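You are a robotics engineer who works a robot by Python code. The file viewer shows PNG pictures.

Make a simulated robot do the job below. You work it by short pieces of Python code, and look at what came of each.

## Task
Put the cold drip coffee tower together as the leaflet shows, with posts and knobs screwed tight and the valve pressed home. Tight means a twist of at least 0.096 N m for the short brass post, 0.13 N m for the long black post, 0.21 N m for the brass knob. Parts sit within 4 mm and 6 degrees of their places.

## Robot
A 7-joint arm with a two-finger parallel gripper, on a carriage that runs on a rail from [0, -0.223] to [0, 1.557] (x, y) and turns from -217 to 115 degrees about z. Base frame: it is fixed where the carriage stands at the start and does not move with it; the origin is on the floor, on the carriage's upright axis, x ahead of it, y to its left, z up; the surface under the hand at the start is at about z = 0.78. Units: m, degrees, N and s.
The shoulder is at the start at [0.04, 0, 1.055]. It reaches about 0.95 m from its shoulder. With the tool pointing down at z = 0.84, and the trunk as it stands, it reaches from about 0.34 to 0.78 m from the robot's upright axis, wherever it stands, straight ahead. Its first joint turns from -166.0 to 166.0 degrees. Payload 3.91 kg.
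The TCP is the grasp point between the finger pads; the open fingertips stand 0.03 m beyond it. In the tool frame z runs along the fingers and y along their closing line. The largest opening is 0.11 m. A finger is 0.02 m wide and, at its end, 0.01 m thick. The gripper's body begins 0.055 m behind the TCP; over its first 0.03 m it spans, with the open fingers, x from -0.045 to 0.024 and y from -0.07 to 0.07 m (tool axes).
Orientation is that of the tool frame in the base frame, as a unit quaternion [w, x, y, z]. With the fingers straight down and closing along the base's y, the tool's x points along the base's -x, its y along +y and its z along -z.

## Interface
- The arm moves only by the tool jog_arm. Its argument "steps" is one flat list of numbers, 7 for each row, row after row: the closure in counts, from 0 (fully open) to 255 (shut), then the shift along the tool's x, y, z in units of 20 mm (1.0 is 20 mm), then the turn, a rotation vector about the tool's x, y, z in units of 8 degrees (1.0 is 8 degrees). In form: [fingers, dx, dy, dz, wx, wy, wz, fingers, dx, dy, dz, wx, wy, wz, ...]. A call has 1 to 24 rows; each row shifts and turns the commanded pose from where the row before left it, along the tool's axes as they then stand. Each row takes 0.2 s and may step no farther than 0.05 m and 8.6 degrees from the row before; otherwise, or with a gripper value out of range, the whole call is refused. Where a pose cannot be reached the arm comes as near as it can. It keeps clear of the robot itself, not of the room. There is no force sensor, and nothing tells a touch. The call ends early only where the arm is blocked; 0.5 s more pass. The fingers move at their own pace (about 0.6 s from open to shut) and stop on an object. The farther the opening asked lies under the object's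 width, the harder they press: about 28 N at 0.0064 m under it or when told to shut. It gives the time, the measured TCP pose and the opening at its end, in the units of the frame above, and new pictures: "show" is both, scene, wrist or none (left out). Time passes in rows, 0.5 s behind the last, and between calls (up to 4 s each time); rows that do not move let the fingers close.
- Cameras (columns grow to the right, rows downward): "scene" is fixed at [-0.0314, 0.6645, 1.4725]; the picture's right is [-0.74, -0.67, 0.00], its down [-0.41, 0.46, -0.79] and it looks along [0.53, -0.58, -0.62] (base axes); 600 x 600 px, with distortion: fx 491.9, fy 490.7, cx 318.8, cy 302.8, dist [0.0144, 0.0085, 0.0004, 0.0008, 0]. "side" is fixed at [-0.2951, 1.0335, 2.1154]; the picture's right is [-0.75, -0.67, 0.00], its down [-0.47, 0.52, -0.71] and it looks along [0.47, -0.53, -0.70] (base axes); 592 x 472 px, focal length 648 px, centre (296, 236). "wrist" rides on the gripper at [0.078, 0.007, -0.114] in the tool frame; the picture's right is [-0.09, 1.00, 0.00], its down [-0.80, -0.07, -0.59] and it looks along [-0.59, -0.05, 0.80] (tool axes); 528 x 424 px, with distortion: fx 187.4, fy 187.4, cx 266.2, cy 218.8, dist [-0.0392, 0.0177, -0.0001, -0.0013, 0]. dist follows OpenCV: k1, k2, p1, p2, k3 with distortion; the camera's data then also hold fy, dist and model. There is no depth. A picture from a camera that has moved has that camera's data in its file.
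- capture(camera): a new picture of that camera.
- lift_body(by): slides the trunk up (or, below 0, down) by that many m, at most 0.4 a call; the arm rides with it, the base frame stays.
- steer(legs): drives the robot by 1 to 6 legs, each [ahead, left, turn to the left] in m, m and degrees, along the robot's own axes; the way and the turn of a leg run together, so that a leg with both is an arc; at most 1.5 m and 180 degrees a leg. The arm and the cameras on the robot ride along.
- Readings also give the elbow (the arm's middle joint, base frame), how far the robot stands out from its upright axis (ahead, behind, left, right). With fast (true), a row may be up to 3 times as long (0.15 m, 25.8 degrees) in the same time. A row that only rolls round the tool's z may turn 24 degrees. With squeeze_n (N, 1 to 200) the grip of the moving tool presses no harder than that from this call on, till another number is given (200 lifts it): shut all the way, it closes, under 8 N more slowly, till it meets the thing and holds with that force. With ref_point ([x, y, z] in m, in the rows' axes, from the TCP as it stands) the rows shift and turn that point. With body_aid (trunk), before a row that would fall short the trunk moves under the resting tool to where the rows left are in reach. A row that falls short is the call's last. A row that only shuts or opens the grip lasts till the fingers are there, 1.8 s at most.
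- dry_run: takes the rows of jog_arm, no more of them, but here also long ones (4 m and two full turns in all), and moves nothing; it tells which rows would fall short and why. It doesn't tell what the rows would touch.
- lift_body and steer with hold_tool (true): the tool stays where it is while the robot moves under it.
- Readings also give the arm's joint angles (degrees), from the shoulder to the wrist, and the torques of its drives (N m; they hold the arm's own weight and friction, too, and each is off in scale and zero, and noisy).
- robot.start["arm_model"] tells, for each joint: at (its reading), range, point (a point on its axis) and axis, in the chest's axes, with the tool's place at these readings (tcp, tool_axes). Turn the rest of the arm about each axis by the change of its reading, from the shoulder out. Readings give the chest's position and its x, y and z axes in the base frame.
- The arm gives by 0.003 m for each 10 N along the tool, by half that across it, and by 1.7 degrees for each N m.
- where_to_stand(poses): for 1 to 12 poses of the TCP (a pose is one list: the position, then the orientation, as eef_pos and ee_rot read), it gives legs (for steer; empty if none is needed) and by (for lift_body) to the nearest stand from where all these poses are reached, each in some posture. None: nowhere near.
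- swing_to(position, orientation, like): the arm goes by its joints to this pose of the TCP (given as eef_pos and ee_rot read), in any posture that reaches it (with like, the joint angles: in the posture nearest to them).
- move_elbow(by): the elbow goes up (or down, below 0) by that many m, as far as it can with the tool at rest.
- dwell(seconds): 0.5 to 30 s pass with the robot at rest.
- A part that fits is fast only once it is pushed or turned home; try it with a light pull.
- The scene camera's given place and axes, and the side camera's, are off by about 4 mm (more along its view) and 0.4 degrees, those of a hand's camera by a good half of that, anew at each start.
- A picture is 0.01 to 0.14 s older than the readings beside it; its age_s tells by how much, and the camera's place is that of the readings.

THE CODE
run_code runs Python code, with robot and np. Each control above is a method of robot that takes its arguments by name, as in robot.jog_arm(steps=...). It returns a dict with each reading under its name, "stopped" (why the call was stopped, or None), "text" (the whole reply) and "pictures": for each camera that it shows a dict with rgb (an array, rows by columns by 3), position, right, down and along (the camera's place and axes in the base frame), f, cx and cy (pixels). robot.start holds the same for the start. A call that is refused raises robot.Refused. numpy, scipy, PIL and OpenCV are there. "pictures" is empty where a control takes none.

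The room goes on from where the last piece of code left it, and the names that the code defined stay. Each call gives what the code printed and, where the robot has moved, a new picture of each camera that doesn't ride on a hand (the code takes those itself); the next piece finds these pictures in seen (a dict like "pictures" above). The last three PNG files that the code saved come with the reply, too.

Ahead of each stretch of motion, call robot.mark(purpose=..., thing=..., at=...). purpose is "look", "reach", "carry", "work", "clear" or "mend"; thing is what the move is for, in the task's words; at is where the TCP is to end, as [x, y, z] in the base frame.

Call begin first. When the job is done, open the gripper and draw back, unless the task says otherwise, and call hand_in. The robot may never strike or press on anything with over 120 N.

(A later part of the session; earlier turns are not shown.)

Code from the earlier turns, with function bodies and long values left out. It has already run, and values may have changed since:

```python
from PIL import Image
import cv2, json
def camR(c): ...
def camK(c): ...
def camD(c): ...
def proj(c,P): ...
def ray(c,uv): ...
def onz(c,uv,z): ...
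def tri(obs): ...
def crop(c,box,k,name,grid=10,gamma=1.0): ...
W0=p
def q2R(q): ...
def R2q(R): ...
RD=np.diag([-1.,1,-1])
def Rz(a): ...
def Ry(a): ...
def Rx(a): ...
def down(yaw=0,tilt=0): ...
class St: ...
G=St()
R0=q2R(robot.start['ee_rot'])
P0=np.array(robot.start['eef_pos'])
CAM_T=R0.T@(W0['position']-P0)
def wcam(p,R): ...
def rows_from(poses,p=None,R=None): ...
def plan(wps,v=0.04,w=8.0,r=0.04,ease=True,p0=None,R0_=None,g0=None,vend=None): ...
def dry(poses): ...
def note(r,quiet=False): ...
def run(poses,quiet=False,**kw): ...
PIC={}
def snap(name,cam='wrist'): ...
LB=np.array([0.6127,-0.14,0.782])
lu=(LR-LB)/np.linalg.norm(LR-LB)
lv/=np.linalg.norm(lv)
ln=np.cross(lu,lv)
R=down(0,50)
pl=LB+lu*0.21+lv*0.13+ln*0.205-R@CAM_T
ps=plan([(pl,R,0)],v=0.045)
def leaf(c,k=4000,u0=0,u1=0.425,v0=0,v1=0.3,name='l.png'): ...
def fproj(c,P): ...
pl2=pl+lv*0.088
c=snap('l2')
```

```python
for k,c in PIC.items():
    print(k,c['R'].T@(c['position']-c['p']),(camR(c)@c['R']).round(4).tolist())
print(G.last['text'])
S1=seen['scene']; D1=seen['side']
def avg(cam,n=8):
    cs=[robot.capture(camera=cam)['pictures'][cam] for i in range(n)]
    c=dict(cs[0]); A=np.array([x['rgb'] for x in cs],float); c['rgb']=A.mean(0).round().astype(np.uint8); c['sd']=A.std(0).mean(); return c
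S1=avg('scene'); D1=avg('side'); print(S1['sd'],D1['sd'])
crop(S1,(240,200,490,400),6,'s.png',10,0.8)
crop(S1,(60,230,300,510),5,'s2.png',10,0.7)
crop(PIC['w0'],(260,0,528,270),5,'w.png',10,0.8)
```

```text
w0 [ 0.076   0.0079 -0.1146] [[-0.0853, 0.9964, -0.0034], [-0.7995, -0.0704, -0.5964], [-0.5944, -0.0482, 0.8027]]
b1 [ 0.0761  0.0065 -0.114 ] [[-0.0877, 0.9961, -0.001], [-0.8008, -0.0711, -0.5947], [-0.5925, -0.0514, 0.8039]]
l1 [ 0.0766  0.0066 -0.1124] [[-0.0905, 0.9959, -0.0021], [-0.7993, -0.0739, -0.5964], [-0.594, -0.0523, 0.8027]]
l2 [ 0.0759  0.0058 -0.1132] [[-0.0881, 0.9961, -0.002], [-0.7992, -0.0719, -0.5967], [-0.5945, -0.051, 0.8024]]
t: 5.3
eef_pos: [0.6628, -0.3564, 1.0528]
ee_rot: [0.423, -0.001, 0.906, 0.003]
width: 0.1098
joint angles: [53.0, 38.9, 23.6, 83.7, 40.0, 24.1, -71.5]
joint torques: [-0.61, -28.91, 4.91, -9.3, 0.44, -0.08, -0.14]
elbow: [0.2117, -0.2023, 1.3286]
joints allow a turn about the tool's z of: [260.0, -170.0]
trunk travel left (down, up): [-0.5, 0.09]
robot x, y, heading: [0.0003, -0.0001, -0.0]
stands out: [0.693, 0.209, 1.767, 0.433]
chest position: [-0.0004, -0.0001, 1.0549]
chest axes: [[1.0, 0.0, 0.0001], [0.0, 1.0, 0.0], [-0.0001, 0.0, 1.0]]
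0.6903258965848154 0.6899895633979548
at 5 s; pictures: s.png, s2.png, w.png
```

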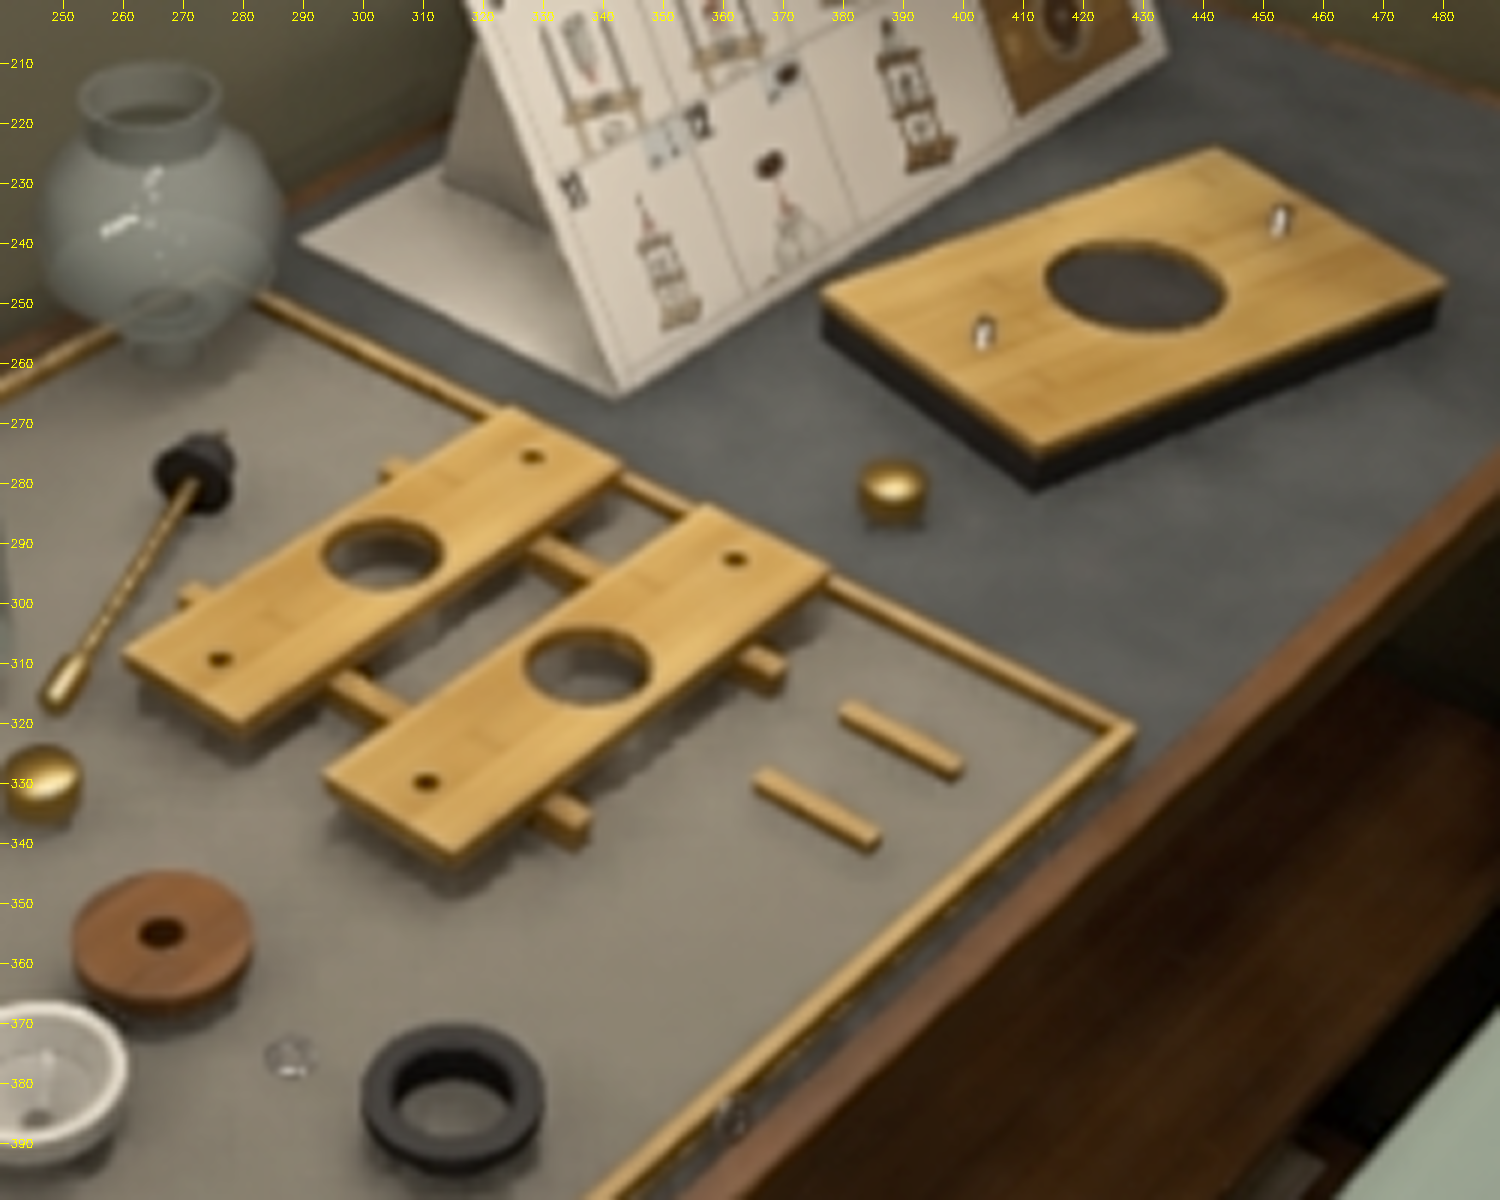

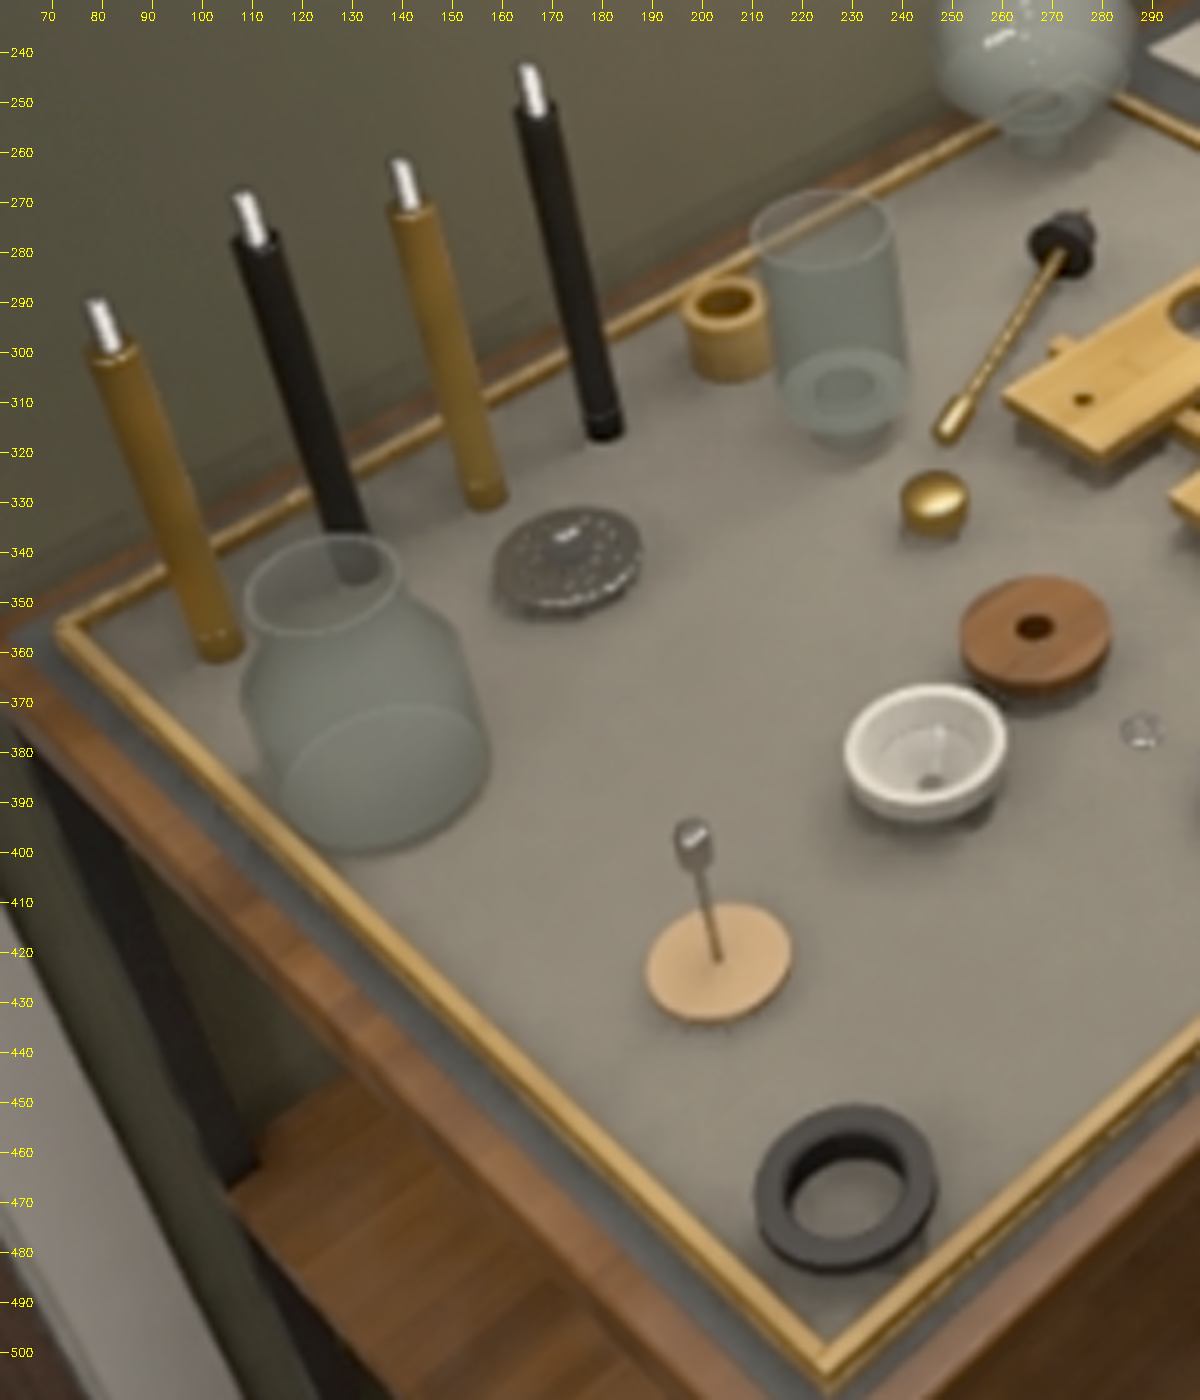

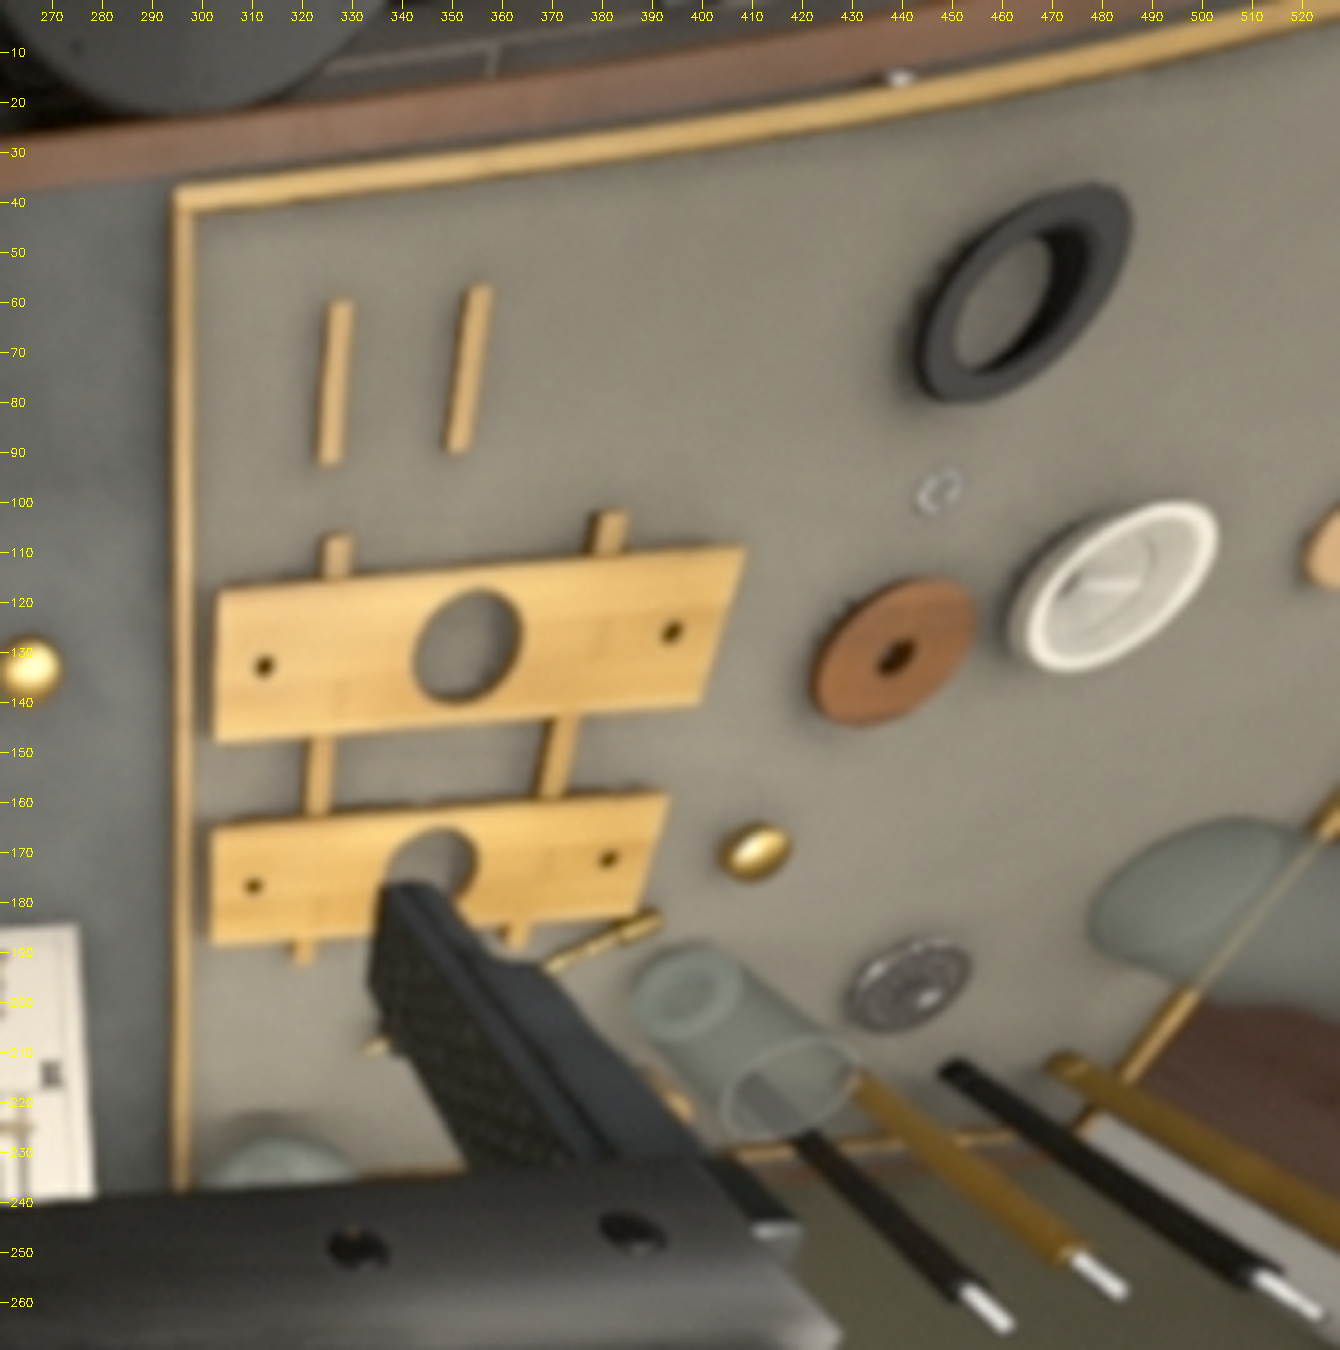

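```python
PIC['S1']=S1; PIC['D1']=D1
def px(box,k,X,Y): return (box[0]+X/k-0.5,box[1]+Y/k-0.5)
sA=lambda X,Y:(S1,px((240,200),6,X,Y)); sB=lambda X,Y:(S1,px((60,230),5,X,Y)); wA=lambda X,Y:(W0,px((260,0),5,X,Y)); wF=lambda X,Y:(W0,px((0,0),2,X,Y))
dA=lambda X,Y:(D1,px((130,150),5,X,Y)); bF=lambda X,Y:(PIC['b1'],px((0,0),2,X,Y))
T={'baseFL':[sA(820,290),wF(473,362),dA(1156,203),bF(627,241)],
'baseFR':[sA(1215,146),wF(278,330),dA(1440,75),bF(303,181)],
'baseNR':[sA(1448,281),wF(248,192),dA(1587,192)],
'baseNL':[sA(1038,445),wF(484,237),dA(1295,330)],
'studL':[sA(986,322),wF(449,303),bF(625,122)],
'studR':[sA(1283,208),wF(292,274),bF(321,44)],
'sh1hR':[sA(735,559),wA(264,666),dA(1094,423)],
'sh1hL':[sA(427,782),wA(672,632),dA(902,585)],
'sh2hR':[sA(532,457),wA(254,886),dA(961,344),bF(872,228)],
'sh2hL':[sA(220,659),wA(609,860),dA(767,499)],
'sh1c1':[sA(705,503),wA(214,743)],'sh1c2':[sA(832,568),wA(217,590)],'sh1c3':[sA(452,857),wA(747,546)],'sh1c4':[sA(321,776),wA(701,704)],
'postK1':[sB(527,67),wA(1006,1327),dA(367,279)],
'postB1':[sB(401,161),wA(1122,1293),dA(285,358)],
'postK2':[sB(244,196),wA(1318,1312),dA(193,399)],
'lid':[sA(162,932),wA(896,657),dA(745,685)],
'ring1':[sA(453,1090),wA(1024,290),dA(924,780)],
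'funnel':[sB(926,745),wA(1120,585),dA(677,772)],
'wash1':[sA(290,1058),wA(939,492),dA(826,762)],
'wash2':[sA(732,1115),wA(898,78),dA(1086,796)],
'knob1':[sA(893,480),wA(30,668),dA(1199,355)],
'knob2':[sA(43,772),wA(757,852),dA(660,578)],
'cyl':[sB(822,229),wA(792,1088),dA(576,383)],
'disc':[sB(567,533),wA(928,995),dA(394,613)],
'trayc':[sA(1125,730),wA(185,197),dA(1338,540)],
}
for k,v in T.items():
    P,e=tri(v); print(k,P,np.array(e).ravel())
```

```text
baseFL [ 0.5776 -0.2367  0.8036] [ 1.9  0.5 -0.3 -0.3 -1.7 -0.5  0.3  0.3]
baseFR [ 0.5173 -0.4608  0.803 ] [ 2.5  0.5  0.2  0.4 -1.2 -0.3  1.3  1.2]
baseNR [ 0.382  -0.4213  0.8049] [ 2.1  0.3  0.1  0.5 -1.4 -0.1]
baseNL [ 0.4424 -0.1989  0.8055] [ 2.1  0.5  0.4  0.6 -1.2 -0.3]
studL [ 0.5031 -0.2474  0.8139] [1.4 0.6 0.3 0.7 0.7 1.9]
studR [ 0.4571 -0.4076  0.8173] [ 1.6  0.3 -0.4  1.1  3.9  2.2]
sh1hR [ 0.4808 -0.0539  0.8103] [ 2.1  0.7  0.1 -0.  -1.5 -0.6]
sh1hL [0.48   0.1159 0.8114] [ 2.2  0.7  0.2 -0.3 -1.7 -0.6]
sh2hR [ 0.5805 -0.0533  0.8106] [ 2.   0.5  0.2 -0.2 -1.6 -0.6 -0.2  0.1]
sh2hL [0.5798 0.1166 0.8114] [ 2.   0.6  0.2 -0.5 -1.8 -0.8]
sh1c1 [ 0.5138 -0.0736  0.8101] [1.  0.5 0.4 1.1]
sh1c2 [ 0.4529 -0.0734  0.8101] [1.2 0.4 0.6 1.4]
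sh1c3 [0.4525 0.138  0.8098] [0.7 0.4 0.2 0.8]
sh1c4 [0.5125 0.1388 0.8107] [0.5 0.3 0.2 0.6]
postK1 [0.7375 0.2518 0.9737] [ 2.1  0.4  0.5 -0.8 -1.6 -0.9]
postB1 [0.7367 0.3115 0.9594] [ 1.9  0.5  0.5 -0.8 -1.6 -1. ]
postK2 [0.7359 0.3716 0.974 ] [ 2.1  0.6  0.7 -0.9 -1.6 -1.1]
lid [0.4994 0.2211 0.8041] [ 2.2  0.7  0.3 -0.4 -1.7 -0.7]
ring1 [0.3832 0.2081 0.8047] [ 2.7  0.4  0.2  1.  -1.3 -0. ]
funnel [0.4795 0.293  0.8106] [ 2.4  0.2  0.4  0.  -1.5 -0.1]
wash1 [0.4408 0.2223 0.7882] [ 2.3  0.7  0.2 -0.6 -1.9 -0.7]
wash2 [0.323  0.1485 0.7884] [ 2.   0.7  0.  -0.3 -1.5 -0.6]
knob1 [ 0.4778 -0.1526  0.7957] [ 2.2  0.7  0.4  0.6 -1.2 -0.4]
knob2 [0.5868 0.1946 0.8036] [ 2.2  0.9  0.4  0.1 -1.4 -0.6]
cyl [0.66   0.1804 0.8957] [ 2.2  0.6  0.4 -0.4 -1.7 -0.7]
disc [0.6735 0.313  0.8091] [ 2.3  0.8  0.5 -0.2 -1.6 -0.7]
trayc [ 0.3294 -0.0856  0.7934] [ 2.2  0.6  0.1  0.5 -1.4 -0.4]
at 5 s; pictures: none, as the robot has not moved
```

```python
from scipy.optimize import least_squares
from scipy.ndimage import map_coordinates, gaussian_filter1d
PR={}; PRI={}   # params, priors
def setp(pre,**kw):
    for k,v in kw.items(): PR[pre+'.'+k]=float(v)
for cam,st,sr in [('W',0.003,0.3),('S',0.006,0.5),('D',0.008,0.5)]:
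    for i in range(6): PR[f'{cam}.{i}']=0.; PRI[f'{cam}.{i}']=(0.,st if i<3 else np.radians(sr))
def kind(n): return 'S' if n[0]=='S' else 'D' if n[0]=='D' else 'W'
def rv(v): return cv2.Rodrigues(np.array(v,float))[0]
def cam(n,P=None):
    P=PR if P is None else P
    c=PIC[n]; k=kind(n); A=camR(c); d=np.array([P[f'{k}.{i}'] for i in range(6)])
    if f'{n}#0' in P: d=d+np.array([P[f'{n}#{i}'] for i in range(6)])
    U,_,Vt=np.linalg.svd(A); A=U@Vt
    A2=rv(d[3:])@A; o=dict(c); o.update(position=c['position']+A.T@d[:3],right=A2[0],down=A2[1],along=A2[2]); return o
def circ(cx,cy,z,r,a0=0,a1=360,n=40):
    a=np.radians(np.linspace(a0,a1,n,endpoint=(a1-a0<360))); return np.c_[cx+r*np.cos(a),cy+r*np.sin(a),np.full(n,z)]
def seg(A,B,t0=0.06,t1=0.94,n=20):
    t=np.linspace(t0,t1,n)[:,None]; return np.array(A)*(1-t)+np.array(B)*t
def sil(c,cx,cy,z0,z1,r,side,n=12,r1=None):
    d=np.array([cx,cy])-c['position'][:2]; L=np.linalg.norm(d); d/=L; s=r/L; nrm=side*np.sqrt(1-s*s)*np.array([-d[1],d[0]])-s*d
    return seg([cx+r*nrm[0],cy+r*nrm[1],z0],[cx+r*nrm[0],cy+r*nrm[1],z1],0,1,n)
def loc(P,o,u,v,z=None):
    a=P[o+'.a']; return np.array([P[o+'.x']+u*np.cos(a)-v*np.sin(a),P[o+'.y']+u*np.sin(a)+v*np.cos(a),P[o+'.z'] if z is None else z])
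def gmask(c):
    m=np.zeros(c['rgb'].shape[:2],np.uint8)
    if 'width' in c and m.shape[0]==424:
        cv2.fillPoly(m,[np.array([(100,280),(130,243),(415,228),(432,262),(528,380),(528,424),(40,424),(55,360)])],1)
        cn=wcam(np.zeros(3),np.eye(3)); h=c['width']/2
        for s in (-1,1):
            pts=[(x,s*(h+t),z) for (xx,tt,z) in [(0.008,0.009,0.031),(0.011,0.012,0.015),(0.012,0.02,-0.0),(0.012,0.022,-0.06)] for x in(-xx,xx) for t in(-0.001,tt)]
            cv2.fillConvexPoly(m,cv2.convexHull(fproj(cn,np.array(pts)).round().astype(np.int32)),1)
        m=cv2.dilate(m,np.ones((5,5),np.uint8))
    return m
class Ob:
    def __init__(s,pic,f,pol=0,thr=4,mask=True,w=1,ch=None,tag=''): s.pic,s.f,s.pol,s.thr,s.mask,s.w,s.ch,s.tag=pic,f,pol,thr,mask,w,ch,tag; s.idx=np.array([],int)
    def find(s,rng):
        c=cam(s.pic); uv=fproj(c,s.f(PR,c)); t=np.gradient(uv,axis=0); t/=np.linalg.norm(t,axis=1,keepdims=True)+1e-12; n=np.c_[-t[:,1],t[:,0]]
        pc=PIC[s.pic]
        if 'm' not in pc: pc['m']=gmask(pc); pc['fl']=pc['rgb'].astype(np.float32)
        H,W=pc['m'].shape; ds=np.arange(-rng-1,rng+1.01,0.25)
        X=uv[:,None,None,:]+ds[None,:,None,None]*n[:,None,None,:]+np.array([-.7,0,.7])[None,None,:,None]*t[:,None,None,:]
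        pr=np.stack([map_coordinates(pc['fl'][...,k],[X[...,1],X[...,0]],order=1,mode='nearest').mean(2) for k in range(3)],-1)
        g=gaussian_filter1d(pr,2.0,axis=1,order=1,mode='nearest')*4
        if s.pol=='ridge': m=-gaussian_filter1d(pr.mean(-1),3.0,axis=1,order=2,mode='nearest')*16
        elif s.ch is not None: m=g@np.array(s.ch,float); m=np.abs(m) if s.pol==0 else s.pol*m
        elif s.pol==0: m=np.linalg.norm(g,axis=-1)/1.73
        else: m=s.pol*g.mean(-1)
        idx=[];q=[]
        for i in range(len(uv)):
            x,y=uv[i]
            if not(3<x<W-4 and 3<y<H-4) or (s.mask and pc['m'][int(y+.5),int(x+.5)]): continue
            mm=m[i]; j=4+np.argmax(mm[4:-4])
            if mm[j]<s.thr or mm[j]<mm[j-1] or mm[j]<mm[j+1]: continue
            dd=0.5*(mm[j-1]-mm[j+1])/(mm[j-1]-2*mm[j]+mm[j+1]-1e-9)
            idx.append(i); q.append(uv[i]+(ds[j]+dd*.25)*n[i])
        s.idx=np.array(idx,int); s.q=np.array(q).reshape(-1,2); s.n=n[s.idx]
    def res(s,P,c):
        if len(s.idx)==0: return np.zeros(0)
        return s.w*((fproj(c,s.f(P,c)[s.idx])-s.q)*s.n).sum(1)
class Pt(Ob):
    def __init__(s,pic,f,uv,w=1,tag=''): s.pic,s.f,s.uv,s.w,s.tag=pic,f,np.array(uv,float),w,tag; s.q=s.uv[None]; s.idx=[0]
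    def find(s,r): pass
    def res(s,P,c): return s.w*(fproj(c,s.f(P,c))[0]-s.uv)
def fit(obs,free,rngs=(3,2,1.5),sig=0.4,show=True):
    names=[k for k in PR if any(k==f or (f[-1] in '.#' and k.startswith(f)) for f in free)]
    pics=sorted({o.pic for o in obs}); camfree=any(k[:2] in('W.','S.','D.') or '#' in k for k in names)
    for rng in rngs:
        for o in obs:o.find(rng)
        C0={n:cam(n) for n in pics}
        def F(x):
            P=dict(PR); P.update(zip(names,x*1e-3)); C={n:cam(n,P) for n in pics} if camfree else C0
            r=np.concatenate([o.res(P,C[o.pic]) for o in obs])/sig
            r=np.sign(r)*np.sqrt(np.log1p(r*r))
            return np.r_[r,[(P[k]-PRI[k][0])/PRI[k][1] for k in names if k in PRI],[(P[k]-PR[k])/0.1 for k in names]]
        so=least_squares(F,np.array([PR[k] for k in names])*1e3,method='lm',max_nfev=25*(len(names)+1),diff_step=None,xtol=1e-5,ftol=1e-5)
        PR.update(zip(names,map(float,so.x*1e-3)))
    sd=np.sqrt(np.diag(np.linalg.inv(so.jac.T@so.jac)))
    if show:
        print(' '.join(f'{k}={PR[k]*1e3:.1f}({s:.1f})' for k,s in zip(names,sd) if '#' not in k))
        for n in pics:
            r=np.concatenate([o.res(PR,cam(n))/o.w for o in obs if o.pic==n]); print(' ',n,len(r),'med|r| %.2f'%(np.median(np.abs(r)) if len(r) else -1),end=';')
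        print()
def over(n,obs,box=None,k=5,name='o.png',gamma=0.8,extra=[],grid=10):
    c=cam(n); obs=[o for o in obs if o.pic==n]; H,W=c['rgb'].shape[:2]
    if box is None:
        U=np.vstack([fproj(c,o.f(PR,c)) for o in obs]+[fproj(c,e) for e in extra]); box=(int(max(0,U[:,0].min()-12)),int(max(0,U[:,1].min()-12)),int(min(W,U[:,0].max()+12)),int(min(H,U[:,1].max()+12)))
    im=crop(c,box,k,None,grid,gamma); tf=lambda u:tuple(((u-box[:2]+.5)*k).round().astype(int).tolist())
    for o in obs:
        for u in fproj(c,o.f(PR,c)): cv2.circle(im,tf(u),1,(0,255,0),-1)
        if len(o.idx):
            for u in o.q: cv2.circle(im,tf(u),1,(255,0,0),-1)
    for e in extra:
        for u in fproj(c,e): cv2.circle(im,tf(u),1,(0,255,255),-1)
    if name: Image.fromarray(im).save(name)
    return im
def side_by(ims,name='o.png'):
    H=max(i.shape[0] for i in ims); Image.fromarray(np.hstack([np.pad(i,((0,H-i.shape[0]),(0,4),(0,0))) for i in ims])).save(name)
def rect_obs(pic,o,Lk,Wk,edges=(0,1,2,3),**kw):
    cs=[(1,1),(-1,1),(-1,-1),(1,-1)]; out=[]
    for e in edges:
        a,b=cs[e],cs[(e+1)%4]
        out.append(Ob(pic,lambda P,c,a=a,b=b:seg(loc(P,o,a[0]*P[Wk]/2,a[1]*P[Lk]/2),loc(P,o,b[0]*P[Wk]/2,b[1]*P[Lk]/2),n=12 if a[1]==b[1] else 24),tag=o,**kw))
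    return out
setp('base',x=0.4800,y=-0.3294,z=0.804,a=np.radians(-15.4),L=0.232,W=0.140,r=0.042)
setp('sh1',x=0.4815,y=0.0315,z=0.8105,a=0,L=0.212,W=0.06,r=0.0245,h=0.085); setp('sh2',x=0.5805,y=0.0317,z=0.8105,a=0)
OB=[]
# first: point bundle
pts=[]
for k,v in T.items():
    if k in('studL','studR','knob1','knob2','disc'): continue
    P_,e=tri(v); setp('pt'+k,x=P_[0],y=P_[1],z=P_[2])
    for c,uv in v:
        n='S1' if c is S1 else 'D1' if c is D1 else 'w0' if c is W0 else 'b1'
        pts.append(Pt(n,lambda P,c,k=k:np.array([[P['pt'+k+'.x'],P['pt'+k+'.y'],P['pt'+k+'.z']]]),uv))
import time; t0=time.time()
fit(pts,['W.','S.','D.']+[k for k in PR if k.startswith('pt')],rngs=(1,),sig=0.5); print(time.time()-t0)
```

```text
W.0=-0.0(2.8) W.1=-0.6(2.6) W.2=0.6(2.4) W.3=-1.6(4.1) W.4=2.8(3.2) W.5=0.5(3.4) S.0=0.8(3.6) S.1=0.6(4.2) S.2=-0.0(3.7) S.3=0.2(4.1) S.4=-5.0(3.3) S.5=-1.7(4.6) D.0=-0.0(5.7) D.1=-0.6(6.1) D.2=-1.9(5.9) D.3=-0.9(3.5) D.4=1.5(3.3) D.5=-4.8(4.4) ptbaseFL.x=576.1(3.2) ptbaseFL.y=-238.3(3.1) ptbaseFL.z=804.0(3.2) ptbaseFR.x=514.9(3.5) ptbaseFR.y=-461.9(3.7) ptbaseFR.z=803.3(4.7) ptbaseNR.x=379.9(3.3) ptbaseNR.y=-422.5(4.3) ptbaseNR.z=804.6(4.3) ptbaseNL.x=440.5(3.2) ptbaseNL.y=-200.2(3.4) ptbaseNL.z=805.8(3.5) ptsh1hR.x=479.8(3.2) ptsh1hR.y=-55.5(3.2) ptsh1hR.z=810.4(3.3) ptsh1hL.x=479.7(3.2) ptsh1hL.y=114.0(3.2) ptsh1hL.z=810.9(3.2) ptsh2hR.x=579.6(3.0) ptsh2hR.y=-55.3(3.2) ptsh2hR.z=810.5(2.9) ptsh2hL.x=579.6(3.4) ptsh2hL.y=114.3(3.3) ptsh2hL.z=810.9(3.3) ptsh1c1.x=510.1(3.3) ptsh1c1.y=-76.0(3.3) ptsh1c1.z=810.6(3.4) ptsh1c2.x=449.5(3.2) ptsh1c2.y=-75.8(3.3) ptsh1c2.z=810.1(3.3) ptsh1c3.x=450.1(3.2) ptsh1c3.y=134.9(3.2) ptsh1c3.z=809.4(3.2) ptsh1c4.x=509.7(3.3) ptsh1c4.y=135.5(3.3) ptsh1c4.z=810.5(3.3) ptpostK1.x=738.1(3.5) ptpostK1.y=248.9(3.3) ptpostK1.z=972.7(3.1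) ptpostB1.x=737.6(3.5) ptpostB1.y=308.5(3.4) ptpostB1.z=958.3(3.2) ptpostK2.x=737.3(3.5) ptpostK2.y=368.7(3.4) ptpostK2.z=972.7(3.2) ptlid.x=499.7(3.3) ptlid.y=218.9(3.3) ptlid.z=803.2(3.3) ptring1.x=383.7(3.3) ptring1.y=207.0(3.2) ptring1.z=803.5(3.2) ptfunnel.x=479.9(3.4) ptfunnel.y=291.4(3.3) ptfunnel.z=808.9(3.3) ptwash1.x=441.1(3.3) ptwash1.y=220.4(3.3) ptwash1.z=787.2(3.3) ptwash2.x=322.8(3.2) ptwash2.y=147.0(3.2) ptwash2.z=787.7(3.2) ptcyl.x=660.2(3.4) ptcyl.y=177.8(3.2) ptcyl.z=894.9(3.1) pttrayc.x=328.2(3.1) pttrayc.y=-86.7(3.3) pttrayc.z=793.2(3.2)
  D1 36 med|r| 0.10;  S1 44 med|r| 0.06;  b1 6 med|r| 0.04;  w0 44 med|r| 0.05;
2.5993576049804688
at 5 s; pictures: none, as the robot has not moved
```

```python
setp('base',x=0.478,y=-0.3305,z=0.8045); setp('sh1',x=0.4798,y=0.0295); setp('sh2',x=0.5796,y=0.0295)
OBb=[];OBs=[]
for n in ['S1','D1','w0','b1']:
    OBb+=rect_obs(n,'base','base.L','base.W',ch=(1,0,-1))
    OBb.append(Ob(n,lambda P,c:circ(P['base.x'],P['base.y'],P['base.z'],P['base.r']),ch=(1,0,-1)))
    for o in ['sh1','sh2']:
        if n=='b1': continue
        OBs+=rect_obs(n,o,'sh1.L','sh1.W',edges=(0,1,2,3) if n=='w0' else (2,3),ch=(.5,.5,0))
        if n=='w0': OBs.append(Ob(n,lambda P,c,o=o:circ(P[o+'.x'],P[o+'.y'],P[o+'.z'],P['sh1.r']),ch=(.5,.5,0)))
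fit(OBb+OBs+pts,['W.','S.','D.','base.','sh1.x','sh1.y','sh1.z','sh1.a','sh1.L','sh1.W','sh1.r','sh2.']+[k for k in PR if k.startswith('pt')],rngs=(2,1.5),show=False)
def show(*pre): print(' '.join(f'{k}={PR[k]*1e3:.1f}' for k in PR if any(k.startswith(p) for p in pre)))
show('W.','S.','D.','base','sh')
side_by([over('w0',OBb+OBs,(110,80,420,200),4,None),over('S1',OBb,(370,215,490,290),5,None)])
# carafe outline
print(onz(cam('S1'),[px((60,230),5,385,778)],0.787),onz(cam('D1'),[px((130,150),5,293,798)],0.787))
for z in(0.87,0.88,0.89): print(onz(cam('S1'),[px((60,230),5,323,584),px((60,230),5,245,600),px((60,230),5,402,568)],z).ravel(),onz(cam('D1'),[px((130,150),5,272,675)],z))
side_by([crop(S1,(95,325,170,410),9,None,10,0.7),crop(D1,(165,268,212,328),12,None,10,0.7)],'s.png')
```

```text
W.0=0.3 W.1=-2.4 W.2=0.9 W.3=-2.2 W.4=3.0 W.5=-0.8 S.0=1.3 S.1=-0.5 S.2=1.0 S.3=2.4 S.4=-5.1 S.5=-2.3 D.0=-1.2 D.1=-1.1 D.2=0.8 D.3=-0.1 D.4=0.6 D.5=-5.1 base.x=476.8 base.y=-330.8 base.z=801.3 base.a=-270.6 base.L=231.8 base.W=142.1 base.r=38.0 sh1.x=478.8 sh1.y=29.9 sh1.z=809.8 sh1.a=-1.8 sh1.L=210.3 sh1.W=60.2 sh1.r=22.7 sh1.h=85.0 sh2.x=578.4 sh2.y=29.8 sh2.z=810.0 sh2.a=-3.0
[[0.6327 0.4236 0.787 ]] [[0.6328 0.4233 0.787 ]]
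[0.6495 0.4166 0.87   0.6625 0.4391 0.87   0.636  0.3934 0.87  ] [[0.643 0.415 0.87 ]]
[0.6382 0.4207 0.88   0.651  0.4429 0.88   0.6249 0.3979 0.88  ] [[0.6355 0.42   0.88  ]]
[0.6269 0.4247 0.89   0.6395 0.4466 0.89   0.6138 0.4023 0.89  ] [[0.628 0.425 0.89 ]]
at 5 s; pictures: o.png, s.png
```

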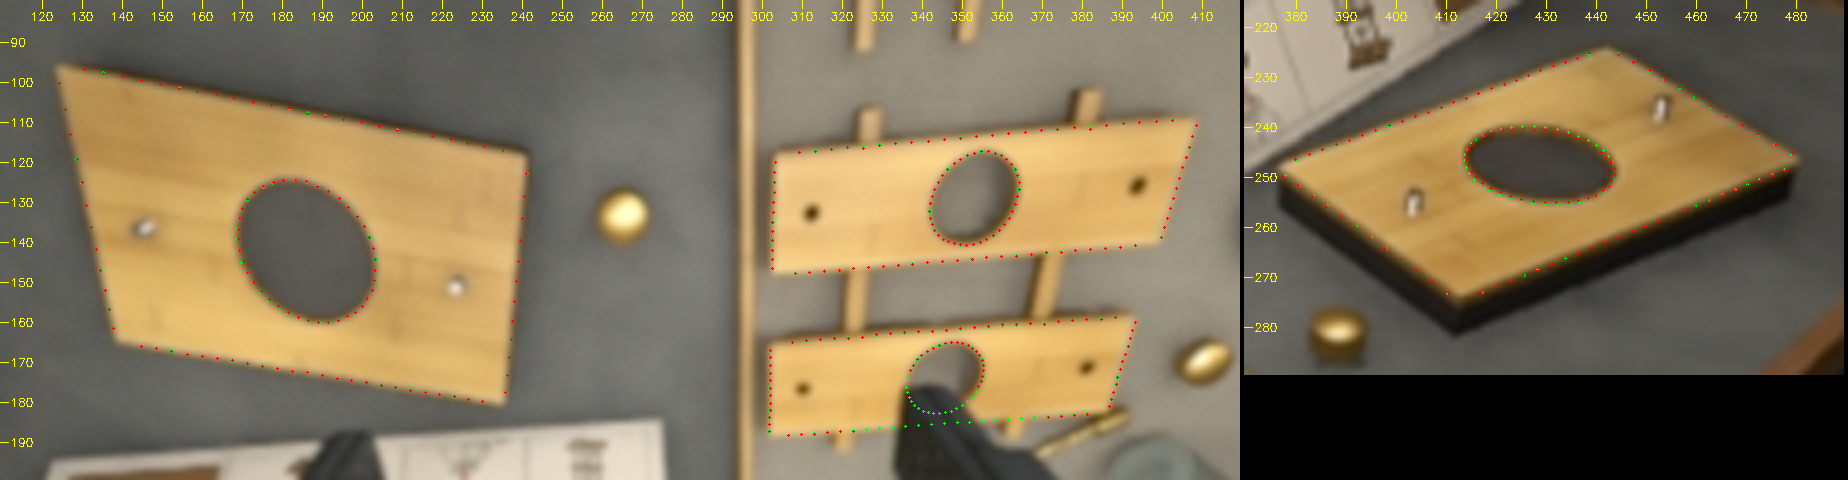

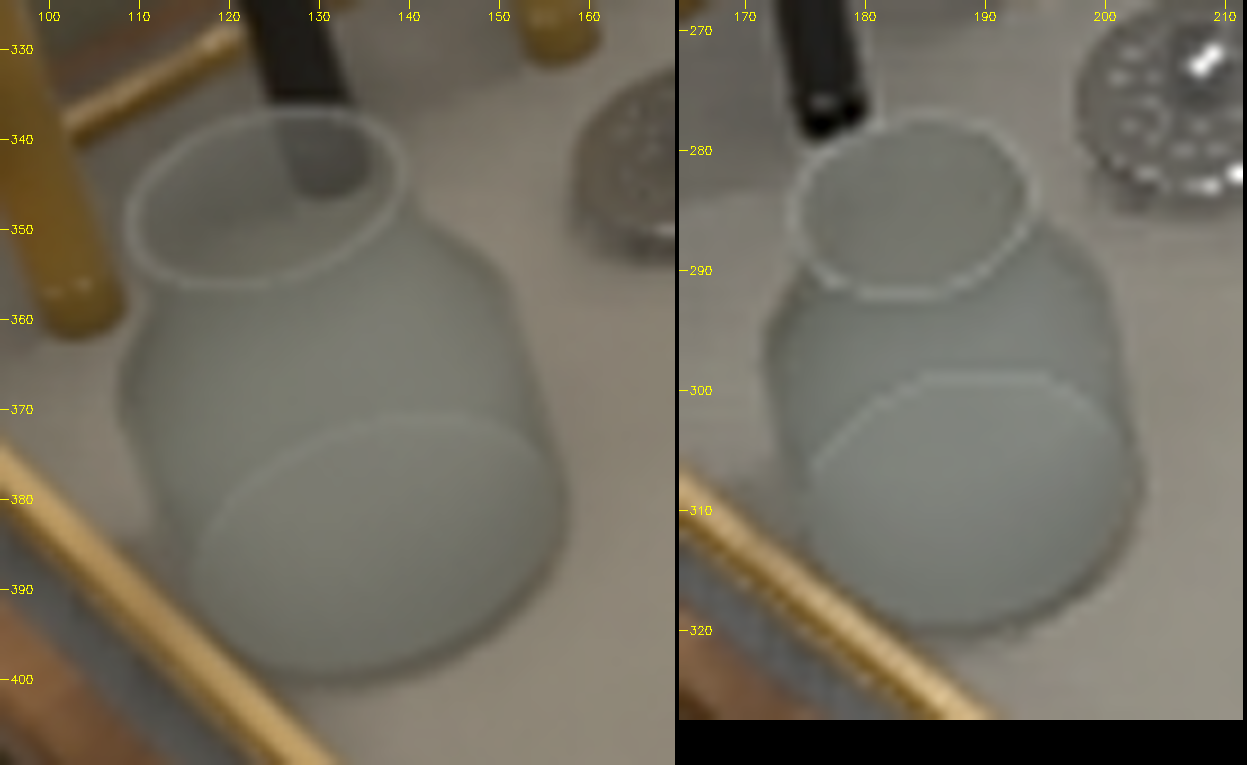

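```python
AM=robot.start['arm_model']
def fk(q,chest):
    R=np.eye(3);t=np.zeros(3)
    for i in range(7):
        a=np.array(AM['axis'][i]);a=a/np.linalg.norm(a);p_=np.array(AM['point'][i]);Ri=rv(a*np.radians(q[i]-AM['at'][i]))
        t=t+R@(p_-Ri@p_);R=R@Ri
    return R@np.array(AM['tcp'])+t+np.array(chest),R@np.array(AM['tool_axes']).T
Ps=np.array([0.4616,-0.153,1.1203]); dR=RD@R0.T
cm={'w0':(P0,R0),'b1':(np.array([0.545,-0.315,1.01]),down(0,15)),'l1':(pl,down(0,50)),'l2':(pl2,down(0,50))}
for (k,(p_,R_)),lg in zip(cm.items(),[robot.start]+G.log):
    pc=Ps+dR@(p_-P0); Rc=dR@R_; c=PIC[k]
    f,Rf=fk(lg['joint angles'],lg['chest position'])
    print(k,'cmd',pc,'read',c['p'],'fk',f); print('   camT cmd',Rc.T@(c['position']-pc),(camR(c)@Rc).ravel()[[0,2,4,7]],' fk',Rf.T@(c['position']-f),(camR(c)@Rf).ravel()[[0,2,4,7]])
for z in(1.45,1.5,1.55,1.6): print(onz(cam('D1'),[(141,72),(38,12),(300,2)],z).ravel())
```

```text
w0 cmd [ 0.4616 -0.153   1.1203] read [ 0.4613 -0.1527  1.1197] fk [ 0.4614 -0.153   1.1198]
   camT cmd [ 0.0761  0.0086 -0.1141] [-0.0873 -0.0012 -0.0708 -0.051 ]  fk [ 0.076   0.0087 -0.1145] [-0.0876 -0.0007 -0.0707 -0.0517]
b1 cmd [ 0.5458 -0.3149  1.0104] read [ 0.5445 -0.3135  1.0095] fk [ 0.5454 -0.3144  1.009 ]
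   camT cmd [ 0.0778  0.0075 -0.1133] [-0.0879 -0.0049 -0.0735 -0.0485]  fk [ 0.077   0.0077 -0.1145] [-0.0891  0.0004 -0.0713 -0.0535]
l1 cmd [ 0.623  -0.3562  0.9752] read [ 0.6221 -0.3556  0.9745] fk [ 0.6227 -0.3563  0.9742]
   camT cmd [ 0.0776  0.0068 -0.1128] [-0.091  -0.0054 -0.0763 -0.0498]  fk [ 0.0766  0.0073 -0.1132] [-0.0897 -0.0013 -0.0728 -0.0524]
l2 cmd [ 0.6626 -0.3571  1.0538] read [ 0.6628 -0.3564  1.0528] fk [ 0.663  -0.3566  1.0541]
   camT cmd [ 0.0764  0.0061 -0.1125] [-0.0886 -0.0054 -0.0743 -0.0485]  fk [ 0.0767  0.0059 -0.1127] [-0.0873 -0.0017 -0.0712 -0.0506]
[ 0.687   0.3912  1.45    1.0655  0.3803  1.45    0.6548 -0.0446  1.45  ]
[0.6134 0.4394 1.5    0.9635 0.4294 1.5    0.5835 0.0363 1.5   ]
[0.5397 0.4877 1.55   0.8614 0.4784 1.55   0.5123 0.1173 1.55  ]
[0.4661 0.5359 1.6    0.7593 0.5275 1.6    0.4411 0.1983 1.6   ]
at 5 s; pictures: none, as the robot has not moved
```

```python
ex=[seg([0.53,0.49,1.53],[0.53,-0.6,1.53],0,1,23),seg([0.85,0.49,1.53],[0.85,-0.6,1.53],0,1,23)]
print(fproj(cam('l2'),ex[1])[::2].round().tolist())
side_by([crop(PIC['l2'],(0,0,528,424),2,None,40,0.5),crop(D1,(0,0,400,130),2,None,20,0.6)])
```

```text
[[3292.0, 1638.0], [2117.0, 1214.0], [1414.0, 937.0], [998.0, 763.0], [749.0, 657.0], [593.0, 596.0], [486.0, 562.0], [403.0, 545.0], [332.0, 537.0], [266.0, 535.0], [203.0, 537.0], [138.0, 543.0]]
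at 5 s; pictures: o.png
```

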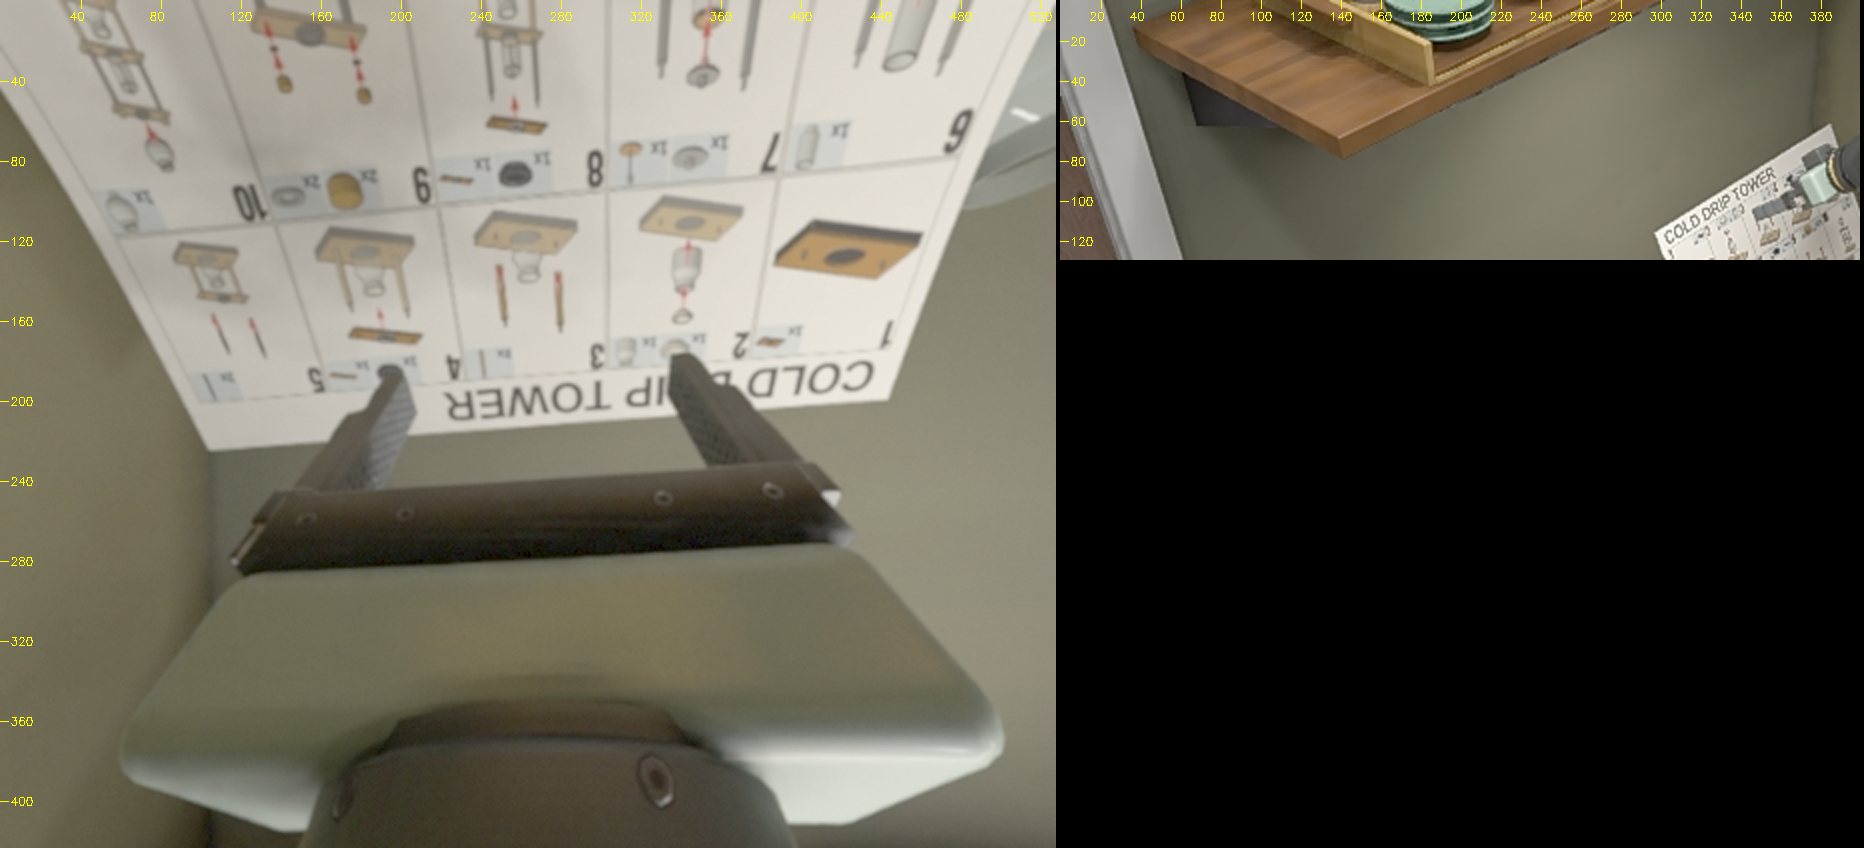

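```python
def resync(dp=None,dr=None):
    if dp is not None: G.p=G.p+np.array(dp)*1e-3
    if dr is not None: G.R=rv(np.radians(dr))@G.R
def slide(y,**kw):
    r0=G.last; y0=r0['robot x, y, heading'][1]
    r=robot.steer(legs=[[0,float(y-y0),0]],**kw)
    if not kw.get('hold_tool'):
        a=np.array(r['robot x, y, heading']); b=np.array(r0['robot x, y, heading']); Rh=Rz(a[2]-b[2])
        G.p=Rh@(G.p-[b[0],b[1],0])+[a[0],a[1],0]; G.R=Rh@G.R
    note(r); return r
resync((0.3,0.8,-0.3),(0.27,-0.09,0.2))
robot.mark(purpose='reach',thing='carafe',at=[0.633,0.4235,0.845])
slide(0.13)
ps=plan([([0.60,-0.10,1.04],down(0,30),0),([0.625,0.40,1.0],down(0,0),0),([0.633,0.4235,0.945],down(0,0),0)],v=0.048,r=0.06)
run(ps); c=snap('c1'); crop(c,(0,0,528,300),3,'w.png',20,0.8)
```

```text
t 6.7 p [ 0.6643 -0.2284  1.0529] err mm [-0.8  1.5  0. ] rot err [-0.01  0.04  0.15] w 0.1098 stop None
   q [53.0, 39.0, 23.6, 83.7, 40.0, 24.1, -71.6] tau [-0.75, -28.19, 4.58, -9.2, 0.29, 0.0, -0.1] xy [0.004, 0.1277, -0.1] chest z 1.0556
t 11.0 p [0.6295 0.4248 0.9469] err mm [-3.5  1.3  1.9] rot err [0.34 0.11 0.34] w 0.1098 stop None
   q [-27.4, 50.2, -1.5, 64.7, 1.6, 65.0, 25.5] tau [-0.69, -32.24, 0.01, -8.67, -0.02, 0.09, -0.13] xy [0.004, 0.1282, -0.1] chest z 1.0542
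at 11 s; pictures: scene, side, w.png
```

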